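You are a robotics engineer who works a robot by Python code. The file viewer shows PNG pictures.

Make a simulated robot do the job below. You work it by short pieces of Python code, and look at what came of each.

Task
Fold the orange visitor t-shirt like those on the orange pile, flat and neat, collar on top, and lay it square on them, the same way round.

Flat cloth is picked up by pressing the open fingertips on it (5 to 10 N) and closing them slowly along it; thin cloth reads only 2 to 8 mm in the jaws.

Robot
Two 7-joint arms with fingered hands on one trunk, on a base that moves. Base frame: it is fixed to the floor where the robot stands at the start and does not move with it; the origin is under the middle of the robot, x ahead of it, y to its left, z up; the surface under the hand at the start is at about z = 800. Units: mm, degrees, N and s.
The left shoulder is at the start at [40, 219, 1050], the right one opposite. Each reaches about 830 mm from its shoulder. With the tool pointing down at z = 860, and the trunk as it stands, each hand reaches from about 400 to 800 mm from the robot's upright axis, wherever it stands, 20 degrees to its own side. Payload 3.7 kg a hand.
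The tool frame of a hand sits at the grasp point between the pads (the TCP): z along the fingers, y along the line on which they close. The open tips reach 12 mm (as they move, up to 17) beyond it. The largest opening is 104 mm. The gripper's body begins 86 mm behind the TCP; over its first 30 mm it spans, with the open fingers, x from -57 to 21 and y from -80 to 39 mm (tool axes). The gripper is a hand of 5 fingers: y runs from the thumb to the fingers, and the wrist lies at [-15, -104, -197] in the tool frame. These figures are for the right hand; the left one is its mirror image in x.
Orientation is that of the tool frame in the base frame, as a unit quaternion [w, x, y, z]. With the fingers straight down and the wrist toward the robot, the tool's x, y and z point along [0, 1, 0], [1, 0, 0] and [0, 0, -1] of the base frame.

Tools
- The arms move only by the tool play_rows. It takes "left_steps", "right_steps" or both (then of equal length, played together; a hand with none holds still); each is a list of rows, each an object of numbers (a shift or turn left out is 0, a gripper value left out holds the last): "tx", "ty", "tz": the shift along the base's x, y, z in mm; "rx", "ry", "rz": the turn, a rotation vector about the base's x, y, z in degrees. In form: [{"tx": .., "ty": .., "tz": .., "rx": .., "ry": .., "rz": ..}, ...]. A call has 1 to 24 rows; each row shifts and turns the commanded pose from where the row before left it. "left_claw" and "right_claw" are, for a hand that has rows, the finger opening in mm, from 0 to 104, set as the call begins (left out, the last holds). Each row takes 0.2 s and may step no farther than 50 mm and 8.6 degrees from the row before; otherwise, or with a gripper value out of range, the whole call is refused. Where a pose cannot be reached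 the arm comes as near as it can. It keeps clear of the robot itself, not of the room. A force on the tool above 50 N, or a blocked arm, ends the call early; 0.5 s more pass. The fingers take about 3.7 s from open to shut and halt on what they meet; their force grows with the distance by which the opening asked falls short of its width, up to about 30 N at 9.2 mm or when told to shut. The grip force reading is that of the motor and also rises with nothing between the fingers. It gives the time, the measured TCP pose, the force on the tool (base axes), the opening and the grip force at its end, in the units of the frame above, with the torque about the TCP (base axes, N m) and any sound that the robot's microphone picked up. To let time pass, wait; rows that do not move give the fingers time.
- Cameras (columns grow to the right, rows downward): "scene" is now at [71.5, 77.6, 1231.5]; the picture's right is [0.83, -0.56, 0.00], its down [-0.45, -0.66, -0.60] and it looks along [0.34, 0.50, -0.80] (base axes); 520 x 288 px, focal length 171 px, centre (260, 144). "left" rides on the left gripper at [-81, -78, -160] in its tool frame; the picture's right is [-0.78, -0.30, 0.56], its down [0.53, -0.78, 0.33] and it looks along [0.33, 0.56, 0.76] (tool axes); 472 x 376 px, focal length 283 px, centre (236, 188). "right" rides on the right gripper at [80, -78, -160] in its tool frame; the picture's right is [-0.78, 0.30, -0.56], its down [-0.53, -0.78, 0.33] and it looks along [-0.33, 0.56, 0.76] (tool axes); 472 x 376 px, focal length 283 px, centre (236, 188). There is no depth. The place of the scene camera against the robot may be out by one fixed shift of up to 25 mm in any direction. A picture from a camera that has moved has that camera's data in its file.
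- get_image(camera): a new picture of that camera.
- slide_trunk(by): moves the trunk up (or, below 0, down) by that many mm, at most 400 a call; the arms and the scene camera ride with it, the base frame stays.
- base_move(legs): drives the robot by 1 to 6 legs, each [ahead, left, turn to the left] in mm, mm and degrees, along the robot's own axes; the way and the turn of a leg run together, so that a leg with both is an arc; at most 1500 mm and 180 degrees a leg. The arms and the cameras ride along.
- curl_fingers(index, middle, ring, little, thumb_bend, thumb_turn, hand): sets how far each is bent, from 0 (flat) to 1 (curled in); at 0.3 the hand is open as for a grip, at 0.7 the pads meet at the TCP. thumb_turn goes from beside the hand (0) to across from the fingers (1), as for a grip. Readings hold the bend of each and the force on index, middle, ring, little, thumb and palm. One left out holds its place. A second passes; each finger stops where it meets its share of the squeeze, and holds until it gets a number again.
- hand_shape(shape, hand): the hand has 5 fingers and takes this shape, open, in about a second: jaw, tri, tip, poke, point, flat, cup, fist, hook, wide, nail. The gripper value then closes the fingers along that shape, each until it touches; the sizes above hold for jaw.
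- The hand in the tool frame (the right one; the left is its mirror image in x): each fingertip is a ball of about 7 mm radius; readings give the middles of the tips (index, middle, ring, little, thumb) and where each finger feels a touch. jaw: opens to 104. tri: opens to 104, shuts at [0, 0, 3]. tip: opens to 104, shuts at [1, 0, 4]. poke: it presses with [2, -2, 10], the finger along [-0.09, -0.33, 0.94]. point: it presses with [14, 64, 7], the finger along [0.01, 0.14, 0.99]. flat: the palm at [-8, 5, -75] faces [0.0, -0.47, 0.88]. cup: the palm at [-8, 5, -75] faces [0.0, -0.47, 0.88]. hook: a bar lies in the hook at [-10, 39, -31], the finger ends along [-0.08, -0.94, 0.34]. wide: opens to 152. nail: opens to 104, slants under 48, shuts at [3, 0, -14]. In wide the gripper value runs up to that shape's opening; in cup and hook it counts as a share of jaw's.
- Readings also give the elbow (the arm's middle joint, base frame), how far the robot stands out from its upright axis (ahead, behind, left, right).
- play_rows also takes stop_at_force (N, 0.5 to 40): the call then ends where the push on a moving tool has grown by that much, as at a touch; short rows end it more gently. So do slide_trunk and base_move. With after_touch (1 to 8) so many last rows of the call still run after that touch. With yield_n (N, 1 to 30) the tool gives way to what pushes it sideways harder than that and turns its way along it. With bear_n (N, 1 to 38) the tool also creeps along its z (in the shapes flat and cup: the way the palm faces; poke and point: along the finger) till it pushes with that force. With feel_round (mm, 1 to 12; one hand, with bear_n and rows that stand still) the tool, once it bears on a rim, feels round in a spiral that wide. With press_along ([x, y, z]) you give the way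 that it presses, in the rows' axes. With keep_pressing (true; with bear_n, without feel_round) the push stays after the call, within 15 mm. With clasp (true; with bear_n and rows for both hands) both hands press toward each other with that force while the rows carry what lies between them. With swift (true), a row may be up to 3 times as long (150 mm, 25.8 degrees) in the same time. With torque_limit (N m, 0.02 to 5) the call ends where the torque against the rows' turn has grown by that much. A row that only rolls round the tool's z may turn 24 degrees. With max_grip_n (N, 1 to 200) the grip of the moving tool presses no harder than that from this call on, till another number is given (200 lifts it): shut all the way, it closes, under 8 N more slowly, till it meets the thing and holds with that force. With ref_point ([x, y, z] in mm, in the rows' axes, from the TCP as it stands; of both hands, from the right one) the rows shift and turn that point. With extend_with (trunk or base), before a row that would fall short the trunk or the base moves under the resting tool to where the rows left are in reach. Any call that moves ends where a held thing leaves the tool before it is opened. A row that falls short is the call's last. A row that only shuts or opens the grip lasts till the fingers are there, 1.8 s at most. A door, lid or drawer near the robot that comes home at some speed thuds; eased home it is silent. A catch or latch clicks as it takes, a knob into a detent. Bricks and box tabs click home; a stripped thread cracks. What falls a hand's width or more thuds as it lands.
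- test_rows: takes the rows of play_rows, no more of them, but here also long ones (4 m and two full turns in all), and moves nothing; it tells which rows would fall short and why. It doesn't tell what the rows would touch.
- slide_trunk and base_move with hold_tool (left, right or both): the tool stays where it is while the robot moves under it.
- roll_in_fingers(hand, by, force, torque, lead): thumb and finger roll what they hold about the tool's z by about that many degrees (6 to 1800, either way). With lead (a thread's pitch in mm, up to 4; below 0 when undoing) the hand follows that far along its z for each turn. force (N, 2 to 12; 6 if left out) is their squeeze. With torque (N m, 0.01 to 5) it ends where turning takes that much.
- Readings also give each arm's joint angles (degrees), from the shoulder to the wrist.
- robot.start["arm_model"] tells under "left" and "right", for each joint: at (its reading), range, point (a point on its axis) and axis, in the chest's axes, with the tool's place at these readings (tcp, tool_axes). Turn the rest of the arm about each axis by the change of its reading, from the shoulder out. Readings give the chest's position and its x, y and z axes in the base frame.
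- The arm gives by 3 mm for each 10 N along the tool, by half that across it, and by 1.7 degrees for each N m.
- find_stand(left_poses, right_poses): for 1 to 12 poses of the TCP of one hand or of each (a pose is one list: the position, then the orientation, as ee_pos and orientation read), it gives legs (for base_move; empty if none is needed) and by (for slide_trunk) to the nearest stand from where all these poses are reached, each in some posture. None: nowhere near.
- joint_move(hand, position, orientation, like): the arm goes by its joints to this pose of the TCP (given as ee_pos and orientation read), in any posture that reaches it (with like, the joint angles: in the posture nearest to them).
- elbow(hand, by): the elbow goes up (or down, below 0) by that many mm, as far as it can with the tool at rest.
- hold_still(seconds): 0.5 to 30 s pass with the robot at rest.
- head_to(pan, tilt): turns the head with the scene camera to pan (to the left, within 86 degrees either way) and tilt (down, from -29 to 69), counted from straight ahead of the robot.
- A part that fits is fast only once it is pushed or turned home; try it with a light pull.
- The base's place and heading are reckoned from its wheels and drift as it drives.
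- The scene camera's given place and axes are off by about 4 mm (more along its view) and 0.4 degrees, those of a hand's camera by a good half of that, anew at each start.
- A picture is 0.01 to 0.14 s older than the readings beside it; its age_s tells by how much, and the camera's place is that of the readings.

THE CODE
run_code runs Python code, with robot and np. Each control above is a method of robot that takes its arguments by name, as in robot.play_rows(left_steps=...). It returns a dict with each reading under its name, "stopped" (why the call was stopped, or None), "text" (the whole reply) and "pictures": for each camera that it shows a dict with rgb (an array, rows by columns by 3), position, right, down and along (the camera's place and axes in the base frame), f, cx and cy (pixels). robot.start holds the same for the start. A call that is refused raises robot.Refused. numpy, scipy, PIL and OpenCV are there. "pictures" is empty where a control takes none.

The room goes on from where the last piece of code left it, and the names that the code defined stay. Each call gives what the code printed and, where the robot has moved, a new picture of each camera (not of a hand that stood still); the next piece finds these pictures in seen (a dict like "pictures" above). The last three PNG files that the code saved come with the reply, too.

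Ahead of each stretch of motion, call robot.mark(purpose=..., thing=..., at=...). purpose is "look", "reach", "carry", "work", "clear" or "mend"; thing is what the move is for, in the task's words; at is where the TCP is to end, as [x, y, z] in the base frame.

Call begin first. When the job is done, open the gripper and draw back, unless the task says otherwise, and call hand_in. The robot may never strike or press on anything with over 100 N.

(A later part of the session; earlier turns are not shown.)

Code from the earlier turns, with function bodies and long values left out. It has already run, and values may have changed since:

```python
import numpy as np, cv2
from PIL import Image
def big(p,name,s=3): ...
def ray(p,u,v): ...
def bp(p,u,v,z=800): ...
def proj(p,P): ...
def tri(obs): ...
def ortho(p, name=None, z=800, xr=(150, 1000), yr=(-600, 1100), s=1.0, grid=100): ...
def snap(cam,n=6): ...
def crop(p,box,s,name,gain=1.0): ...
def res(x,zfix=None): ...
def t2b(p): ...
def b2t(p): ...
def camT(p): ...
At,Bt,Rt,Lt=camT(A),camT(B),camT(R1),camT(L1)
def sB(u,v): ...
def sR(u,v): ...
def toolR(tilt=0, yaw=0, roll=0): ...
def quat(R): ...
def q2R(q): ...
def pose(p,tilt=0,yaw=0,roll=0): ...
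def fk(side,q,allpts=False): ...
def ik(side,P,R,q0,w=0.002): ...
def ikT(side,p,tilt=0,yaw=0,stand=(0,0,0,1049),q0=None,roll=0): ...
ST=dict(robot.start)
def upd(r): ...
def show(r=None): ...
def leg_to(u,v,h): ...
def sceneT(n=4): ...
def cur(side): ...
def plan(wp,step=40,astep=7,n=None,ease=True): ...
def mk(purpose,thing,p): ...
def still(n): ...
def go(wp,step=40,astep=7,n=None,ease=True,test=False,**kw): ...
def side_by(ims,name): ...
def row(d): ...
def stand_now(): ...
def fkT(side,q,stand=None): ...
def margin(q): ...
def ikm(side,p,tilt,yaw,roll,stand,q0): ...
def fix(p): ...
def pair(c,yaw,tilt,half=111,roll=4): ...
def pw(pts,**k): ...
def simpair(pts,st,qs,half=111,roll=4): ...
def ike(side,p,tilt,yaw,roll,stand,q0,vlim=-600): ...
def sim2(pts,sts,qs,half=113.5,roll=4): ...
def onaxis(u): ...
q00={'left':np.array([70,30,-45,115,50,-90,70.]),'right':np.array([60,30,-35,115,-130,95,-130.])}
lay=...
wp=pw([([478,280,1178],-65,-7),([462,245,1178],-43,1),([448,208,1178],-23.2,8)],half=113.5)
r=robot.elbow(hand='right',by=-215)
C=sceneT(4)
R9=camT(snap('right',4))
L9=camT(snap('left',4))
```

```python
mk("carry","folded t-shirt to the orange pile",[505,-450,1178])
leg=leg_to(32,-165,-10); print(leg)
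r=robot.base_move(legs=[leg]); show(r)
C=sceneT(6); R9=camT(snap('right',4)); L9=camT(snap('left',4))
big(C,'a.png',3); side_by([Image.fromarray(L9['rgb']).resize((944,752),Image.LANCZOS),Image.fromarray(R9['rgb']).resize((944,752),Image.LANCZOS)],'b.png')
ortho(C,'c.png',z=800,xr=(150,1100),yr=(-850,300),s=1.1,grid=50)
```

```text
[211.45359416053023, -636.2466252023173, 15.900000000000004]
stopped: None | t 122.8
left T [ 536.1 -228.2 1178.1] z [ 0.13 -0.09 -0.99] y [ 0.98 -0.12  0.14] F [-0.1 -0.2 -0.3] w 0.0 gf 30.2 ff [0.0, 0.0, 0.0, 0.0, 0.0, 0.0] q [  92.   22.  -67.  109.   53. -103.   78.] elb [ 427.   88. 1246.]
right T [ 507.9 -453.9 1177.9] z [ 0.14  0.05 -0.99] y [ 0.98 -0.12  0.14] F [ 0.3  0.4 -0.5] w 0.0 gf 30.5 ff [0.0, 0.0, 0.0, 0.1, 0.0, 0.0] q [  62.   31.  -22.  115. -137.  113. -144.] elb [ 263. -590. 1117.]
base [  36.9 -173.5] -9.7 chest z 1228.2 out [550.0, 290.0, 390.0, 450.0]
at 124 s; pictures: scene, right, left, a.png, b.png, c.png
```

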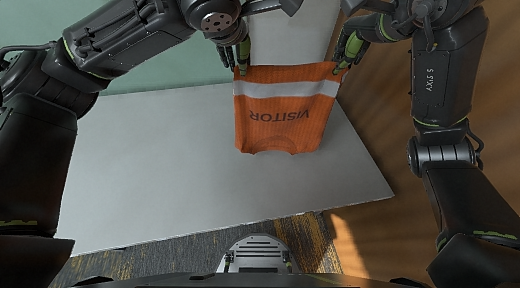

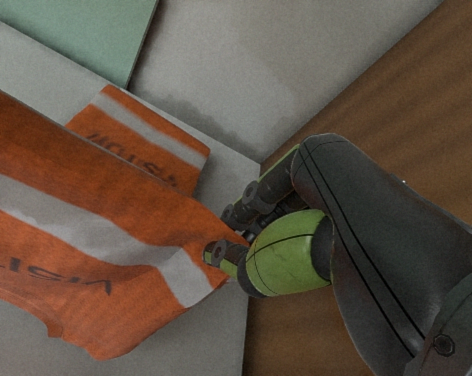

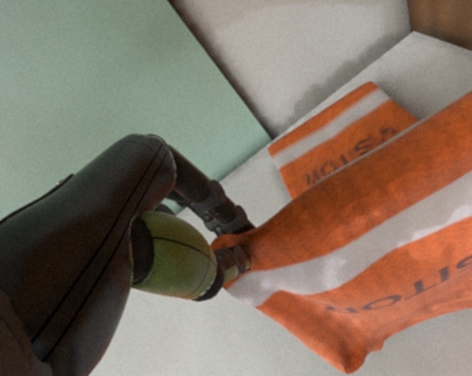

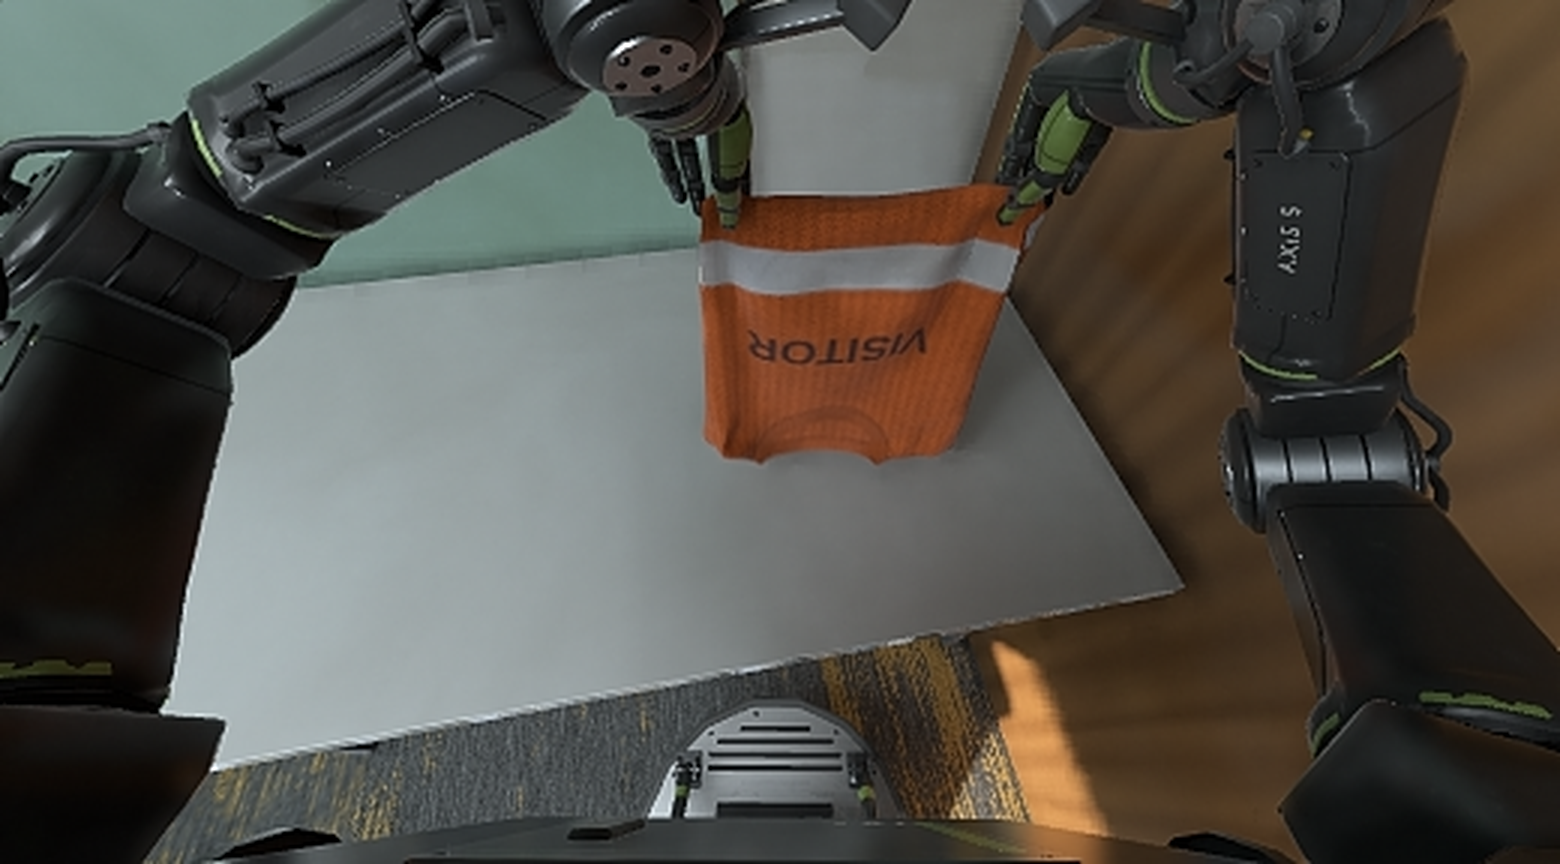

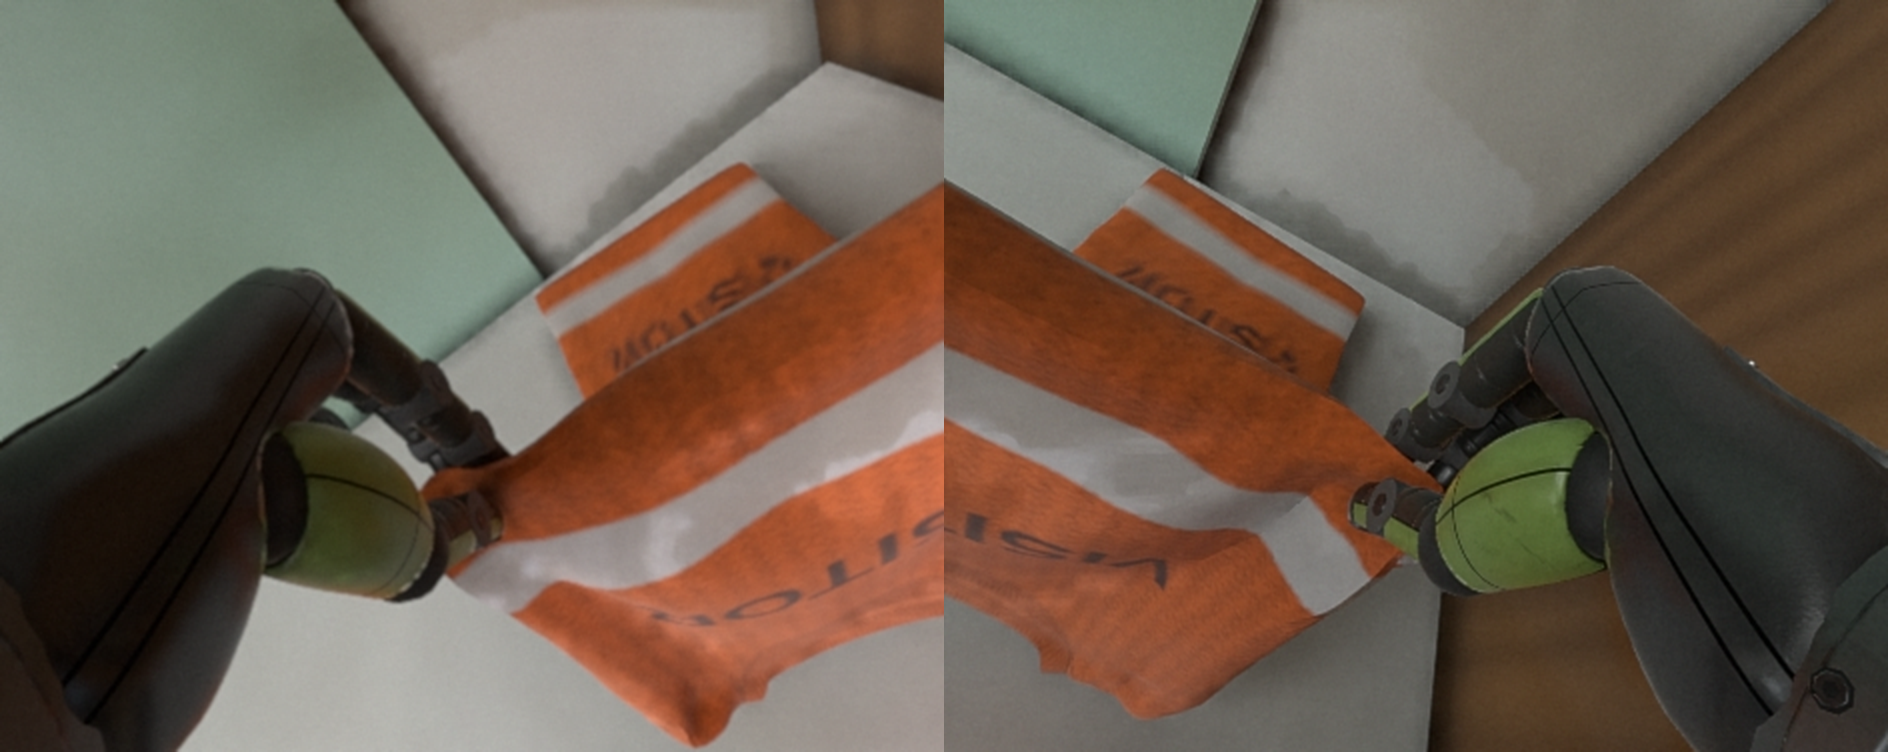

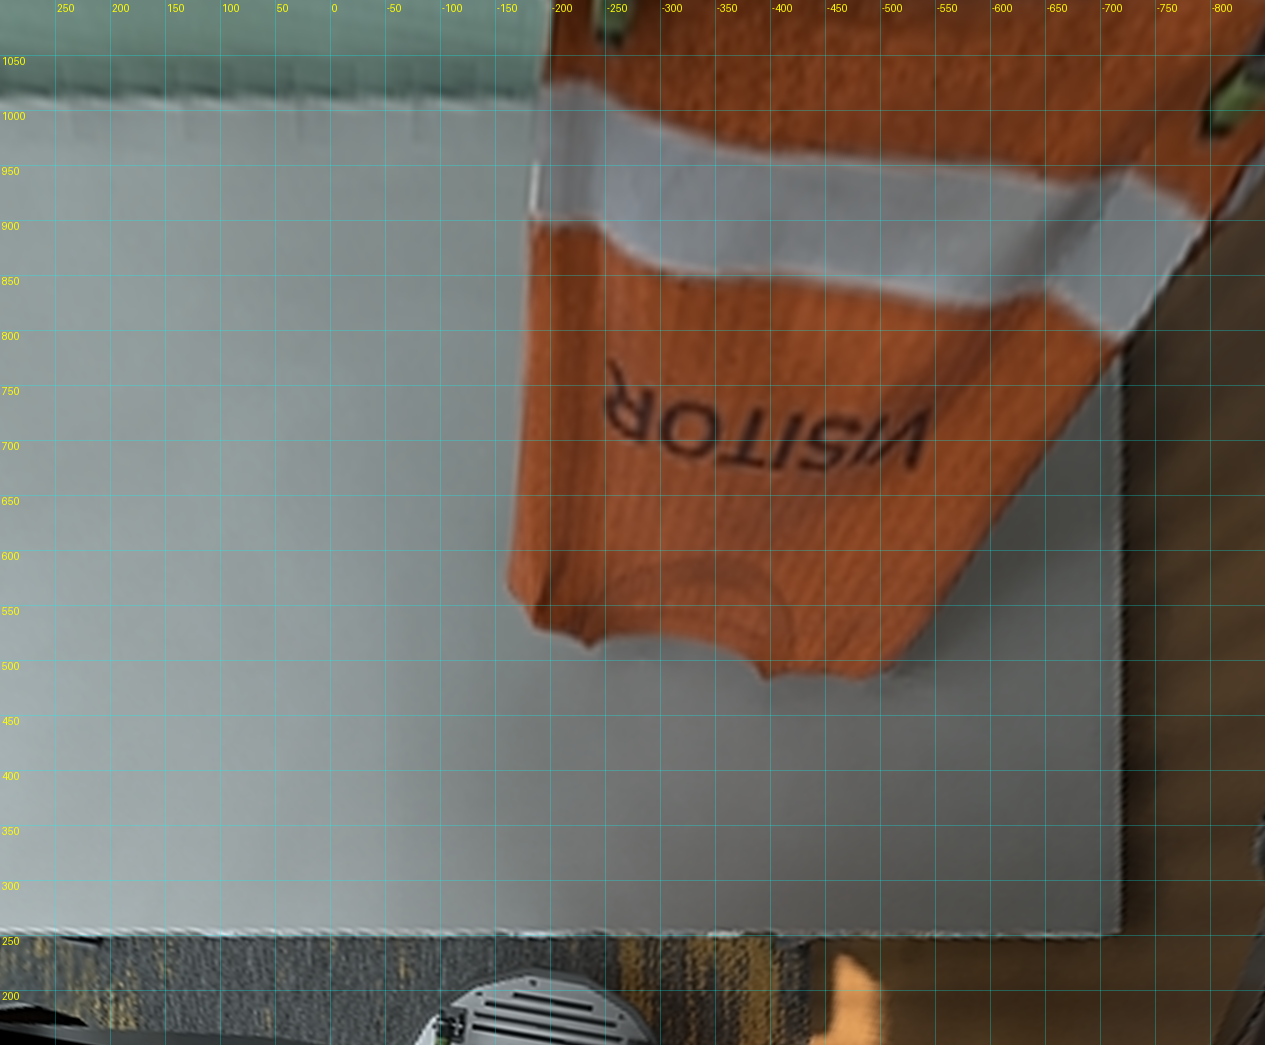

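```python
print('table FR',bp(L9,828/2,62/2).round(),bp(R9,520/2,327/2).round(), 'first view',bp(Rt,230+972/7,20+581/7).round())
for n,l,rr,o in [('farL',(537,297),(218,168),sR(312,97)),('farR',(745,162),(421,298),sR(862,515)),('strL',(556,337),(180,208),sR(312,268)),('strR',(781,197),(401,342),sR(868,665))]:
    X,e=tri([(L9,l[0]/2,l[1]/2),(R9,rr[0]/2,rr[1]/2),o]); print(n,X.round(),e,'| z845:',bp(L9,l[0]/2,l[1]/2,845).round(),bp(R9,rr[0]/2,rr[1]/2,845).round())
for z in (838,845):
    print(z,{n:bp(Bt,200+u/14,85+v/14,z)[:2].round().tolist() for n,(u,v) in dict(shL=(405,648),colL=(660,705),colR=(1110,570),shR=(1235,432),strL=(225,262),strR=(925,145)).items()})
print('bottom',{n:bp(Bt,200+u/14,85+v/14,803)[:2].round().tolist() for n,(u,v) in dict(shL=(385,738),colL=(655,798),colR=(1088,668)).items()})
side_by([ortho(L9,None,z=845,xr=(700,1050),yr=(-620,-200),s=1.8,grid=50),ortho(R9,None,z=845,xr=(700,1050),yr=(-620,-200),s=1.8,grid=50)],'a.png')
```

```text
table FR [1009. -712.  800.] [1018. -717.  800.] first view [1024. -725.  800.]
farL [ 943. -269.  853.] [3.3, 2.2, 2.9] | z845: [ 947. -267.  845.] [ 953. -269.  845.]
farR [ 906. -530.  860.] [5.3, 1.6, 4.5] | z845: [ 914. -536.  845.] [ 924. -536.  845.]
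strL [ 862. -262.  857.] [3.2, 3.5, 1.3] | z845: [ 875. -258.  845.] [ 872. -262.  845.]
strR [ 835. -520.  857.] [2.3, 2.7, 4.2] | z845: [ 842. -525.  845.] [ 843. -526.  845.]
838 {'shL': [651.0, -239.0], 'colL': [590.0, -292.0], 'colR': [579.0, -440.0], 'shR': [621.0, -520.0], 'strL': [896.0, -272.0], 'strR': [847.0, -541.0]}
845 {'shL': [643.0, -237.0], 'colL': [582.0, -288.0], 'colR': [571.0, -433.0], 'shR': [613.0, -512.0], 'strL': [884.0, -269.0], 'strR': [835.0, -533.0]}
bottom {'shL': [657.0, -231.0], 'colL': [592.0, -289.0], 'colR': [578.0, -434.0]}
at 124 s; pictures: a.png
```

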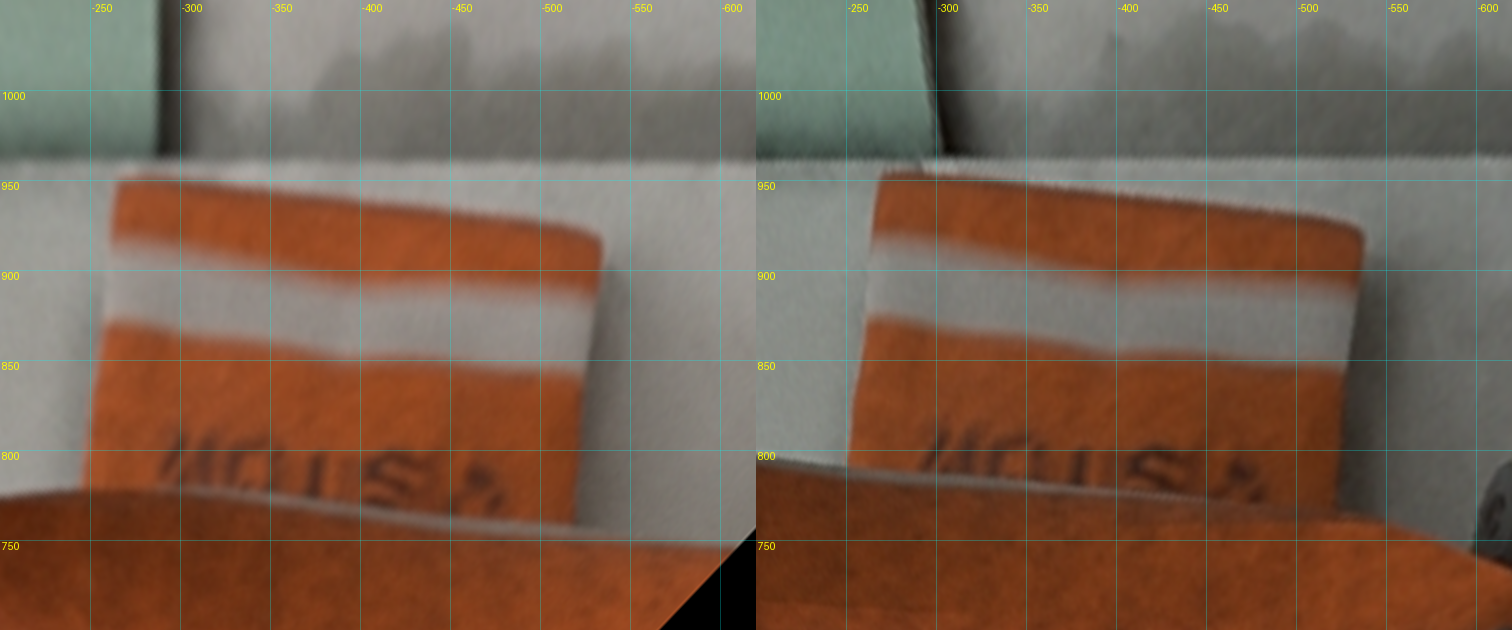

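```python
def onaxis(u): return -401+(937-u)*0.1104
YW=-5.0
ptsA=[([545,onaxis(545)-6,1150],YW,8),([585,onaxis(585)-10,1126],YW,9),([655,onaxis(655)-8,1108],YW,12),([722,onaxis(722)-6,1082],YW,16)]
st=stand_now(); qs={s:np.array(ST[s+'_joint angles']) for s in('left','right')}
sim2(ptsA,[st]*4,qs)
go(pw(ptsA,half=113.5),step=20,test=True)
```

```text
[545.0, -364.0, 1150.0] 8 1228.2  | l [89, 19, -70, 104, 48, -100, 79] e0 m15 elb[432, 67, 1233] | r [58, 33, -22, 109, -137, 104, -150] e0 m11 elb[251, -601, 1101]
[585.0, -372.0, 1126.0] 9 1228.2  | l [87, 18, -73, 96, 44, -93, 76] e0 m22 elb[433, 61, 1221] | r [57, 31, -24, 101, -141, 95, -154] e0 m18 elb[254, -594, 1095]
[655.0, -378.0, 1108.0] 12 1228.2  | l [86, 16, -75, 82, 40, -81, 69] e0 m34 elb[433, 47, 1213] | r [60, 26, -27, 86, -145, 83, -159] e0 m13 elb[275, -572, 1100]
[722.0, -383.0, 1082.0] 16 1228.2  | l [84, 11, -77, 66, 36, -68, 65] e0 m34 elb[432, 22, 1203] | r [66, 24, -37, 69, -143, 65, -160] e0 m12 elb[292, -562, 1122]
13 rows: every row is in reach
left fingertips at the last pose, as now bent (base frame): [[786.0, -27.0, 1079.0], [786.0, -11.0, 1078.0], [775.0, 6.0, 1079.0], [769.0, 19.0, 1091.0], [770.0, -19.0, 1076.0]]
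right fingertips at the last pose, as now bent (base frame): [[838.0, -235.0, 1079.0], [839.0, -254.0, 1078.0], [838.0, -269.0, 1080.0], [842.0, -286.0, 1091.0], [821.0, -239.0, 1075.0]]
at 124 s; pictures: scene
```

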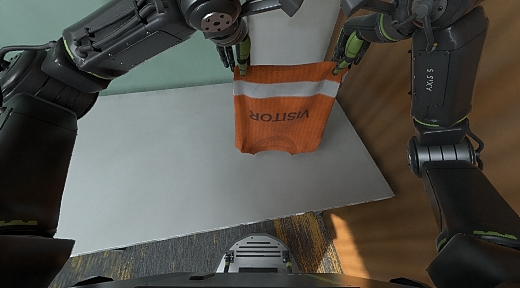

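```python
mk("carry","folded t-shirt onto the orange pile",[890,-510,880])
r=go(pw(ptsA[:3],half=113.5),step=18)
def view3():
    global C,Lx,Rx
    C=sceneT(4); Rx=camT(snap('right',3)); Lx=camT(snap('left',3))
    crop(C,(160,20,420,220),6,'a.png',1.25)
    side_by([Image.fromarray(Lx['rgb']).resize((944,752),Image.LANCZOS),Image.fromarray(np.clip(Rx['rgb']*1.35,0,255).astype(np.uint8)).resize((944,752),Image.LANCZOS)],'b.png')
view3()
```

```text
stopped: None | t 126.4
left T [ 664.8 -264.8 1107.9] z [ 0.2  -0.09 -0.98] y [ 0.97 -0.09  0.2 ] F [-0.1  0.  -0.5] w 0.0 gf 30.3 ff [0.1, 0.0, 0.0, 0.0, 0.0, 0.0] q [ 86.  15. -75.  82.  40. -82.  69.] elb [ 430.   49. 1214.]
right T [ 644.5 -491.  1107.9] z [ 0.21  0.05 -0.98] y [ 0.97 -0.08  0.21] F [ 0.1  0.5 -0.6] w 0.0 gf 30.0 ff [0.0, 0.0, 0.0, 0.0, 0.1, 0.0] q [  66.   34.  -40.   86. -137.   77. -152.] elb [ 261. -601. 1132.]
base [  36.8 -173.6] -9.7 chest z 1228.1 out [690.0, 290.0, 350.0, 460.0]
at 127 s; pictures: scene, right, left, a.png, b.png
```

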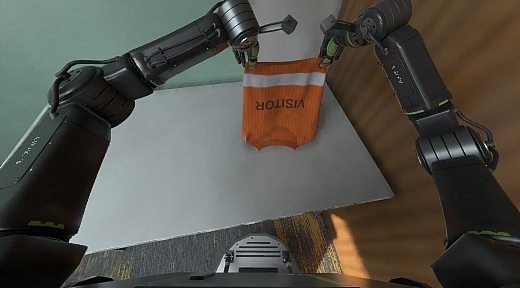

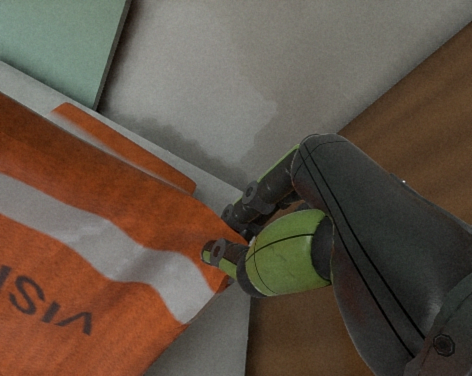

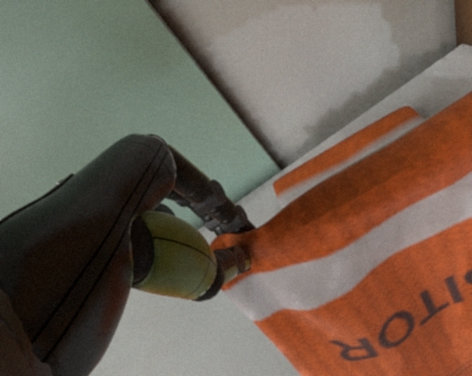

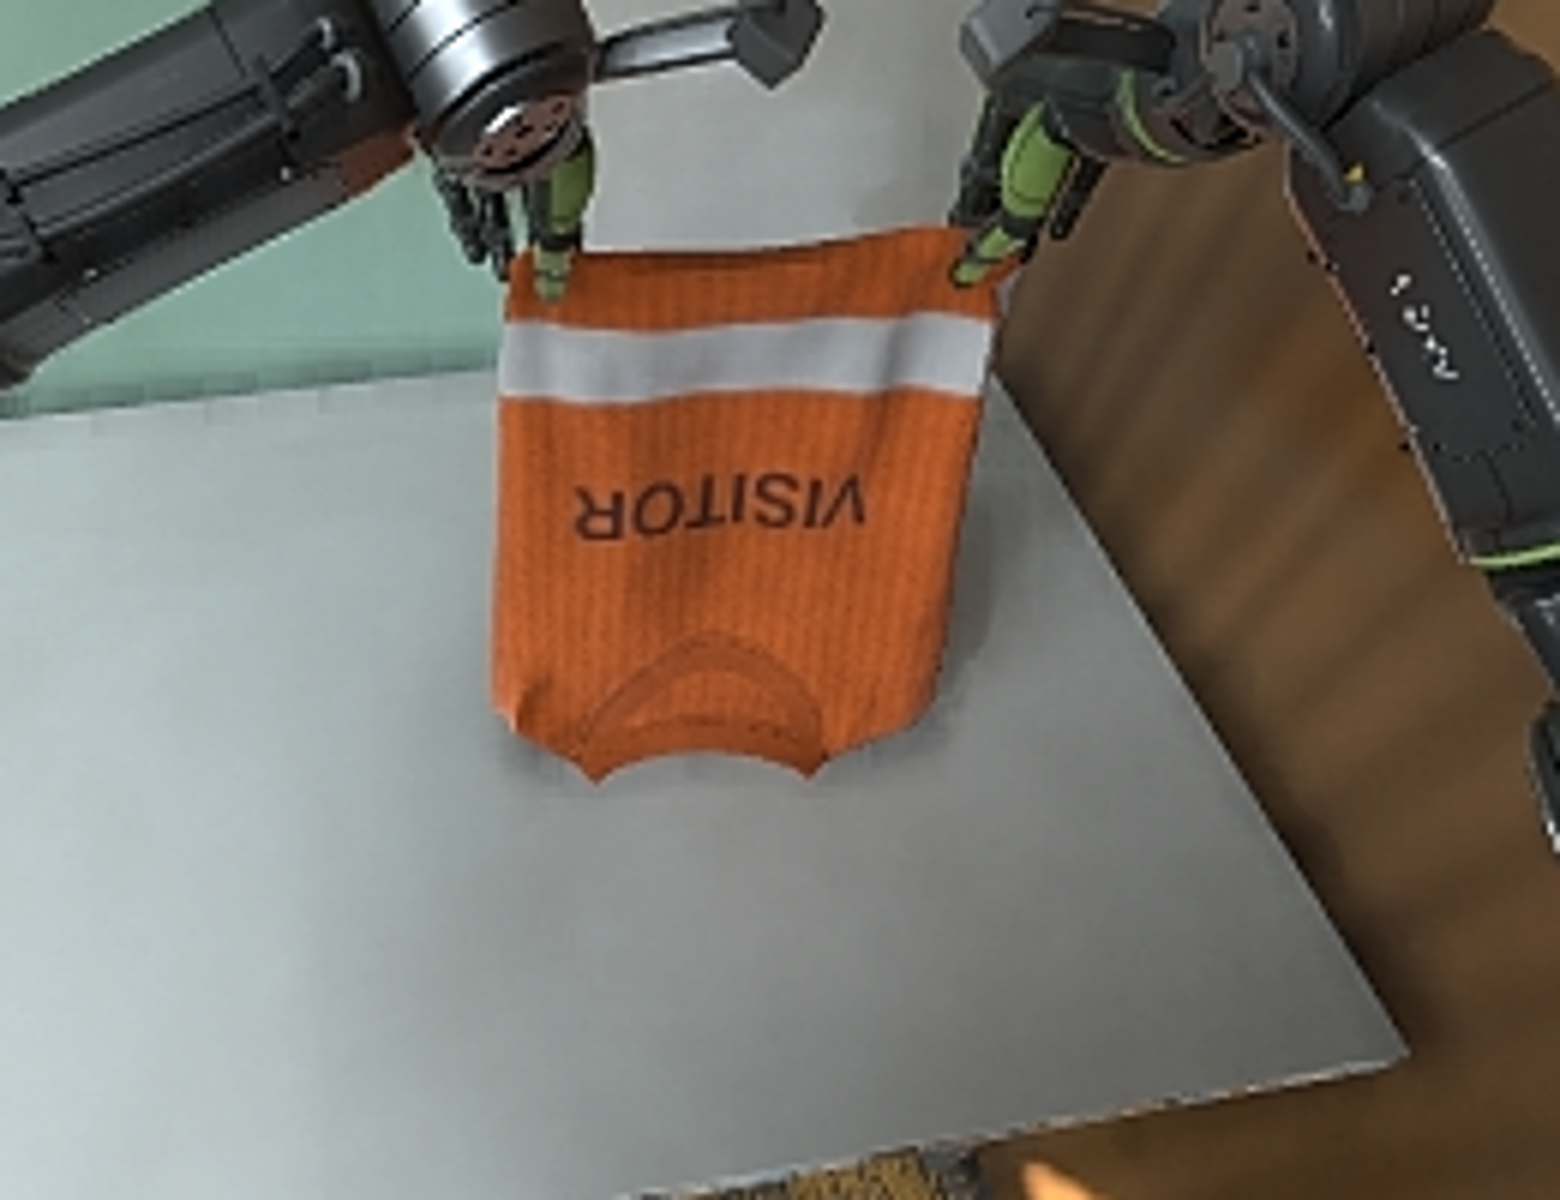

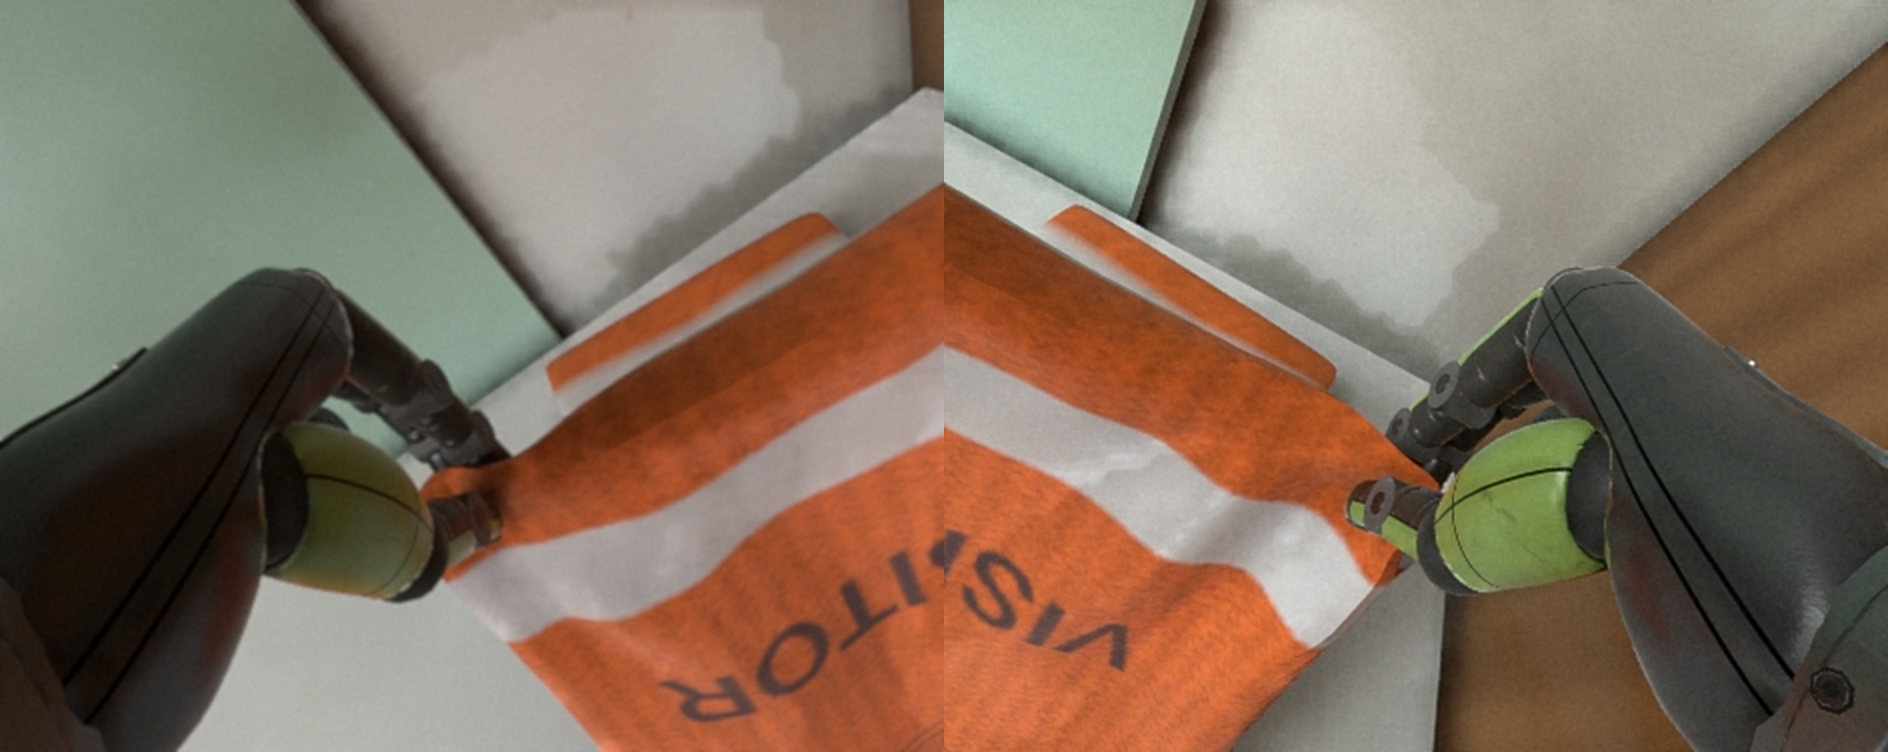

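```python
def cs(u,v,z): return bp(C,160+u/6,20+v/6,z).round()
print('collar tips',cs(595,783,806),cs(810,778,806),'shoulders',cs(495,708,830),cs(935,700,830),'axis at 530',onaxis(530))
r=go(pw([([728,onaxis(728)-5,1078],YW,16)],half=113.5),step=18)
r=robot.slide_trunk(by=-95); show(r)
view3()
```

```text
collar tips [ 524. -261.  806.] [ 503. -412.  806.] shoulders [ 584. -199.  830.] [ 537. -511.  830.] axis at 530 -356.0672
stopped: None | t 129.2
left T [ 737.3 -270.2 1077.8] z [ 0.27 -0.09 -0.96] y [ 0.96 -0.08  0.28] F [-0.3  0.  -0.2] w 0.0 gf 30.1 ff [0.1, 0.0, 0.0, 0.0, 0.0, 0.0] q [ 84.  10. -76.  64.  35. -67.  64.] elb [ 430.   22. 1200.]
right T [ 718.5 -495.4 1077.8] z [ 0.28  0.04 -0.96] y [ 0.96 -0.09  0.28] F [ 0.4  0.5 -0.3] w 0.0 gf 29.7 ff [0.0, 0.0, 0.1, 0.0, 0.1, 0.0] q [  71.   29.  -50.   67. -136.   60. -155.] elb [ 287. -577. 1148.]
base [  36.8 -173.6] -9.7 chest z 1228.0 out [760.0, 290.0, 330.0, 440.0]
stopped: None | t 131.0
left T [ 737.9 -269.3  984.1] z [ 0.27 -0.09 -0.96] y [ 0.96 -0.08  0.28] F [-0.3 -0.3 -0.2] w 0.0 gf 30.5 ff [0.0, 0.0, 0.0, 0.0, 0.0, 0.0] q [ 84.  10. -77.  64.  35. -67.  64.] elb [ 429.   21. 1106.]
right T [ 718.7 -495.1  983.6] z [ 0.28  0.05 -0.96] y [ 0.96 -0.09  0.28] F [ 0.8  0.4 -0.2] w 0.0 gf 30.4 ff [0.0, 0.1, 0.1, 0.1, 0.1, 0.0] q [  71.   28.  -50.   67. -136.   59. -155.] elb [ 287. -576. 1053.]
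base [  36.8 -173.6] -9.7 chest z 1131.8 out [760.0, 360.0, 330.0, 440.0]
at 132 s; pictures: scene, right, left, a.png, b.png
```

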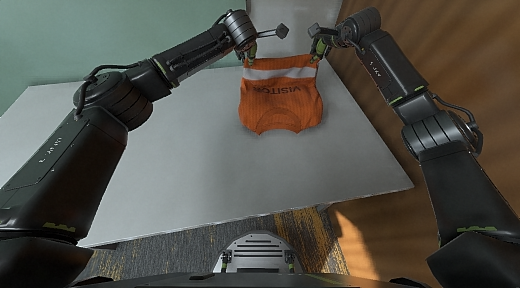

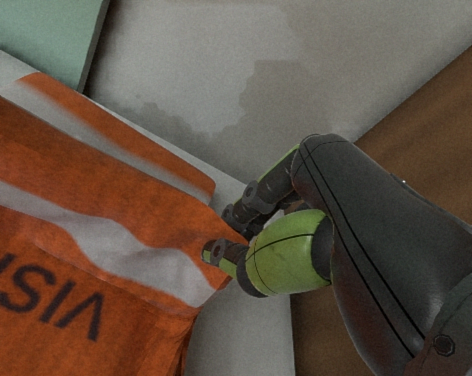

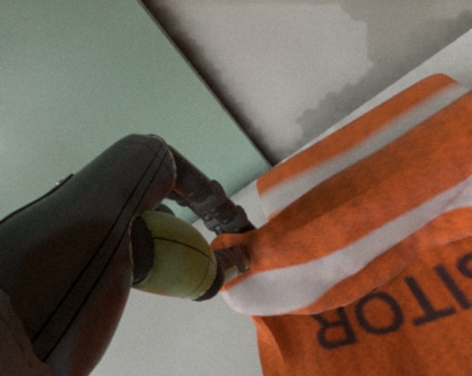

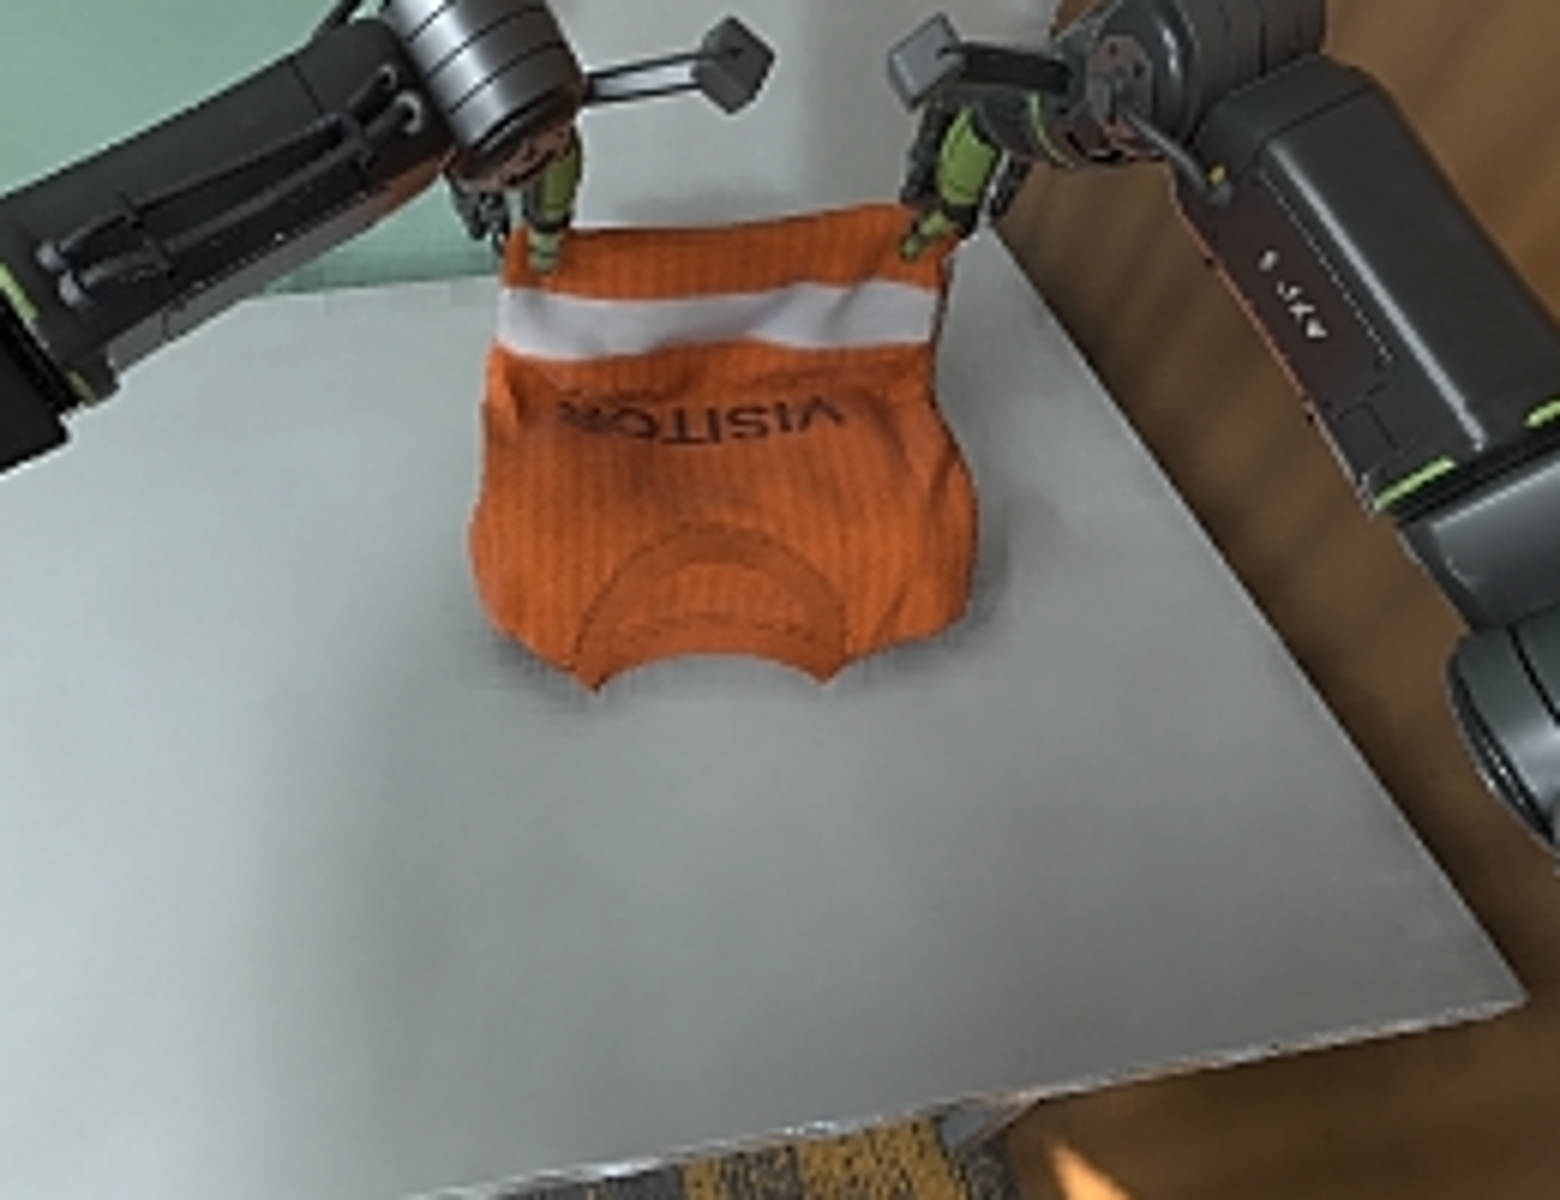

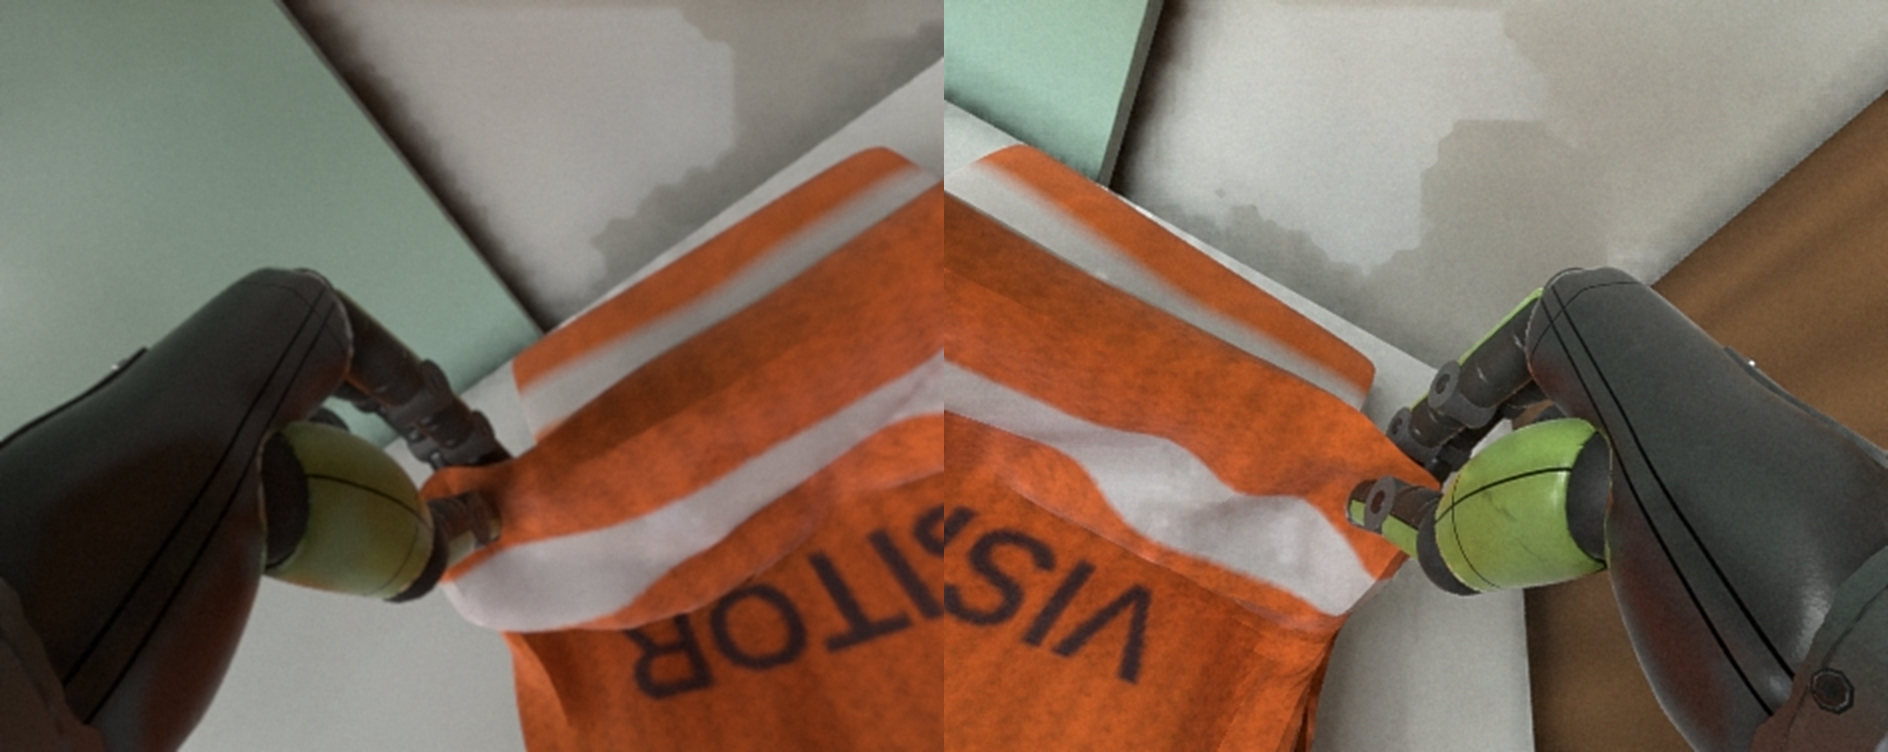

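```python
print('collar tips',cs(597,692,812),cs(828,685,812),'sides',cs(468,540,865),cs(978,520,865))
ptsC=[([770,onaxis(770)-4,952],YW,25),([812,onaxis(812)-3,912],YW,33)]
st=stand_now(); qs={s:np.array(ST[s+'_joint angles']) for s in('left','right')}
sim2(ptsC,[st]*2,qs)
t=robot.test_rows(**plan(pw(ptsC,half=113.5),step=16,astep=4))['text']; print(t[:300])
if t.startswith('every row'):
    r=go(pw(ptsC,half=113.5),step=16,astep=4)
    view3()
```

```text
collar tips [ 528. -263.  812.] [ 508. -408.  812.] sides [ 619. -197.  865.] [ 582. -518.  865.]
[770.0, -387.0, 952.0] 25 1131.8  | l [80, 8, -80, 56, 24, -55, 70] e0 m31 elb[428, 4, 1082] | r [68, 24, -50, 58, -142, 43, -155] e0 m17 elb[296, -560, 1032]
[812.0, -390.0, 912.0] 33 1131.8  | l [76, 0, -83, 37, 10, -39, 80] e0 m23 elb[417, -35, 1060] | r [67, 17, -51, 40, -144, 22, -160] e0 m12 elb[313, -523, 1023]
every row is in reach
left fingertips at the last pose, as now bent (base frame): [[874.0, -5.0, 910.0], [875.0, 10.0, 909.0], [863.0, 27.0, 909.0], [854.0, 40.0, 919.0], [860.0, 3.0, 902.0]]
right fingertips at the last pose, as now bent (base frame): [[927.0, -212.0, 911.0], [926.0, -228.0, 909.0]
stopped: None | t 137.0
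left T [ 821.  -276.9  910.7] z [ 0.54 -0.12 -0.84] y [ 0.83 -0.08  0.55] F [-0.1  0.   0.3] w 0.0 gf 29.3 ff [0.0, 0.1, 0.1, 0.0, 0.0, 0.1] q [ 76.   0. -82.  38.   8. -40.  79.] elb [ 414.  -30. 1058.]
right T [ 802.3 -503.4  911. ] z [ 0.55  0.02 -0.84] y [ 0.84 -0.08  0.54] F [ 0.2  0.7 -0.1] w 0.0 gf 29.6 ff [0.1, 0.1, 0.0, 0.0, 0.0, 0.1] q [  70.   20.  -62.   40. -142.   20. -150.] elb [ 310. -530. 1039.]
base [  36.8 -173.6] -9.7 chest z 1133.0 out [840.0, 360.0, 270.0, 380.0]
at 137 s; pictures: scene, right, left, a.png, b.png
```

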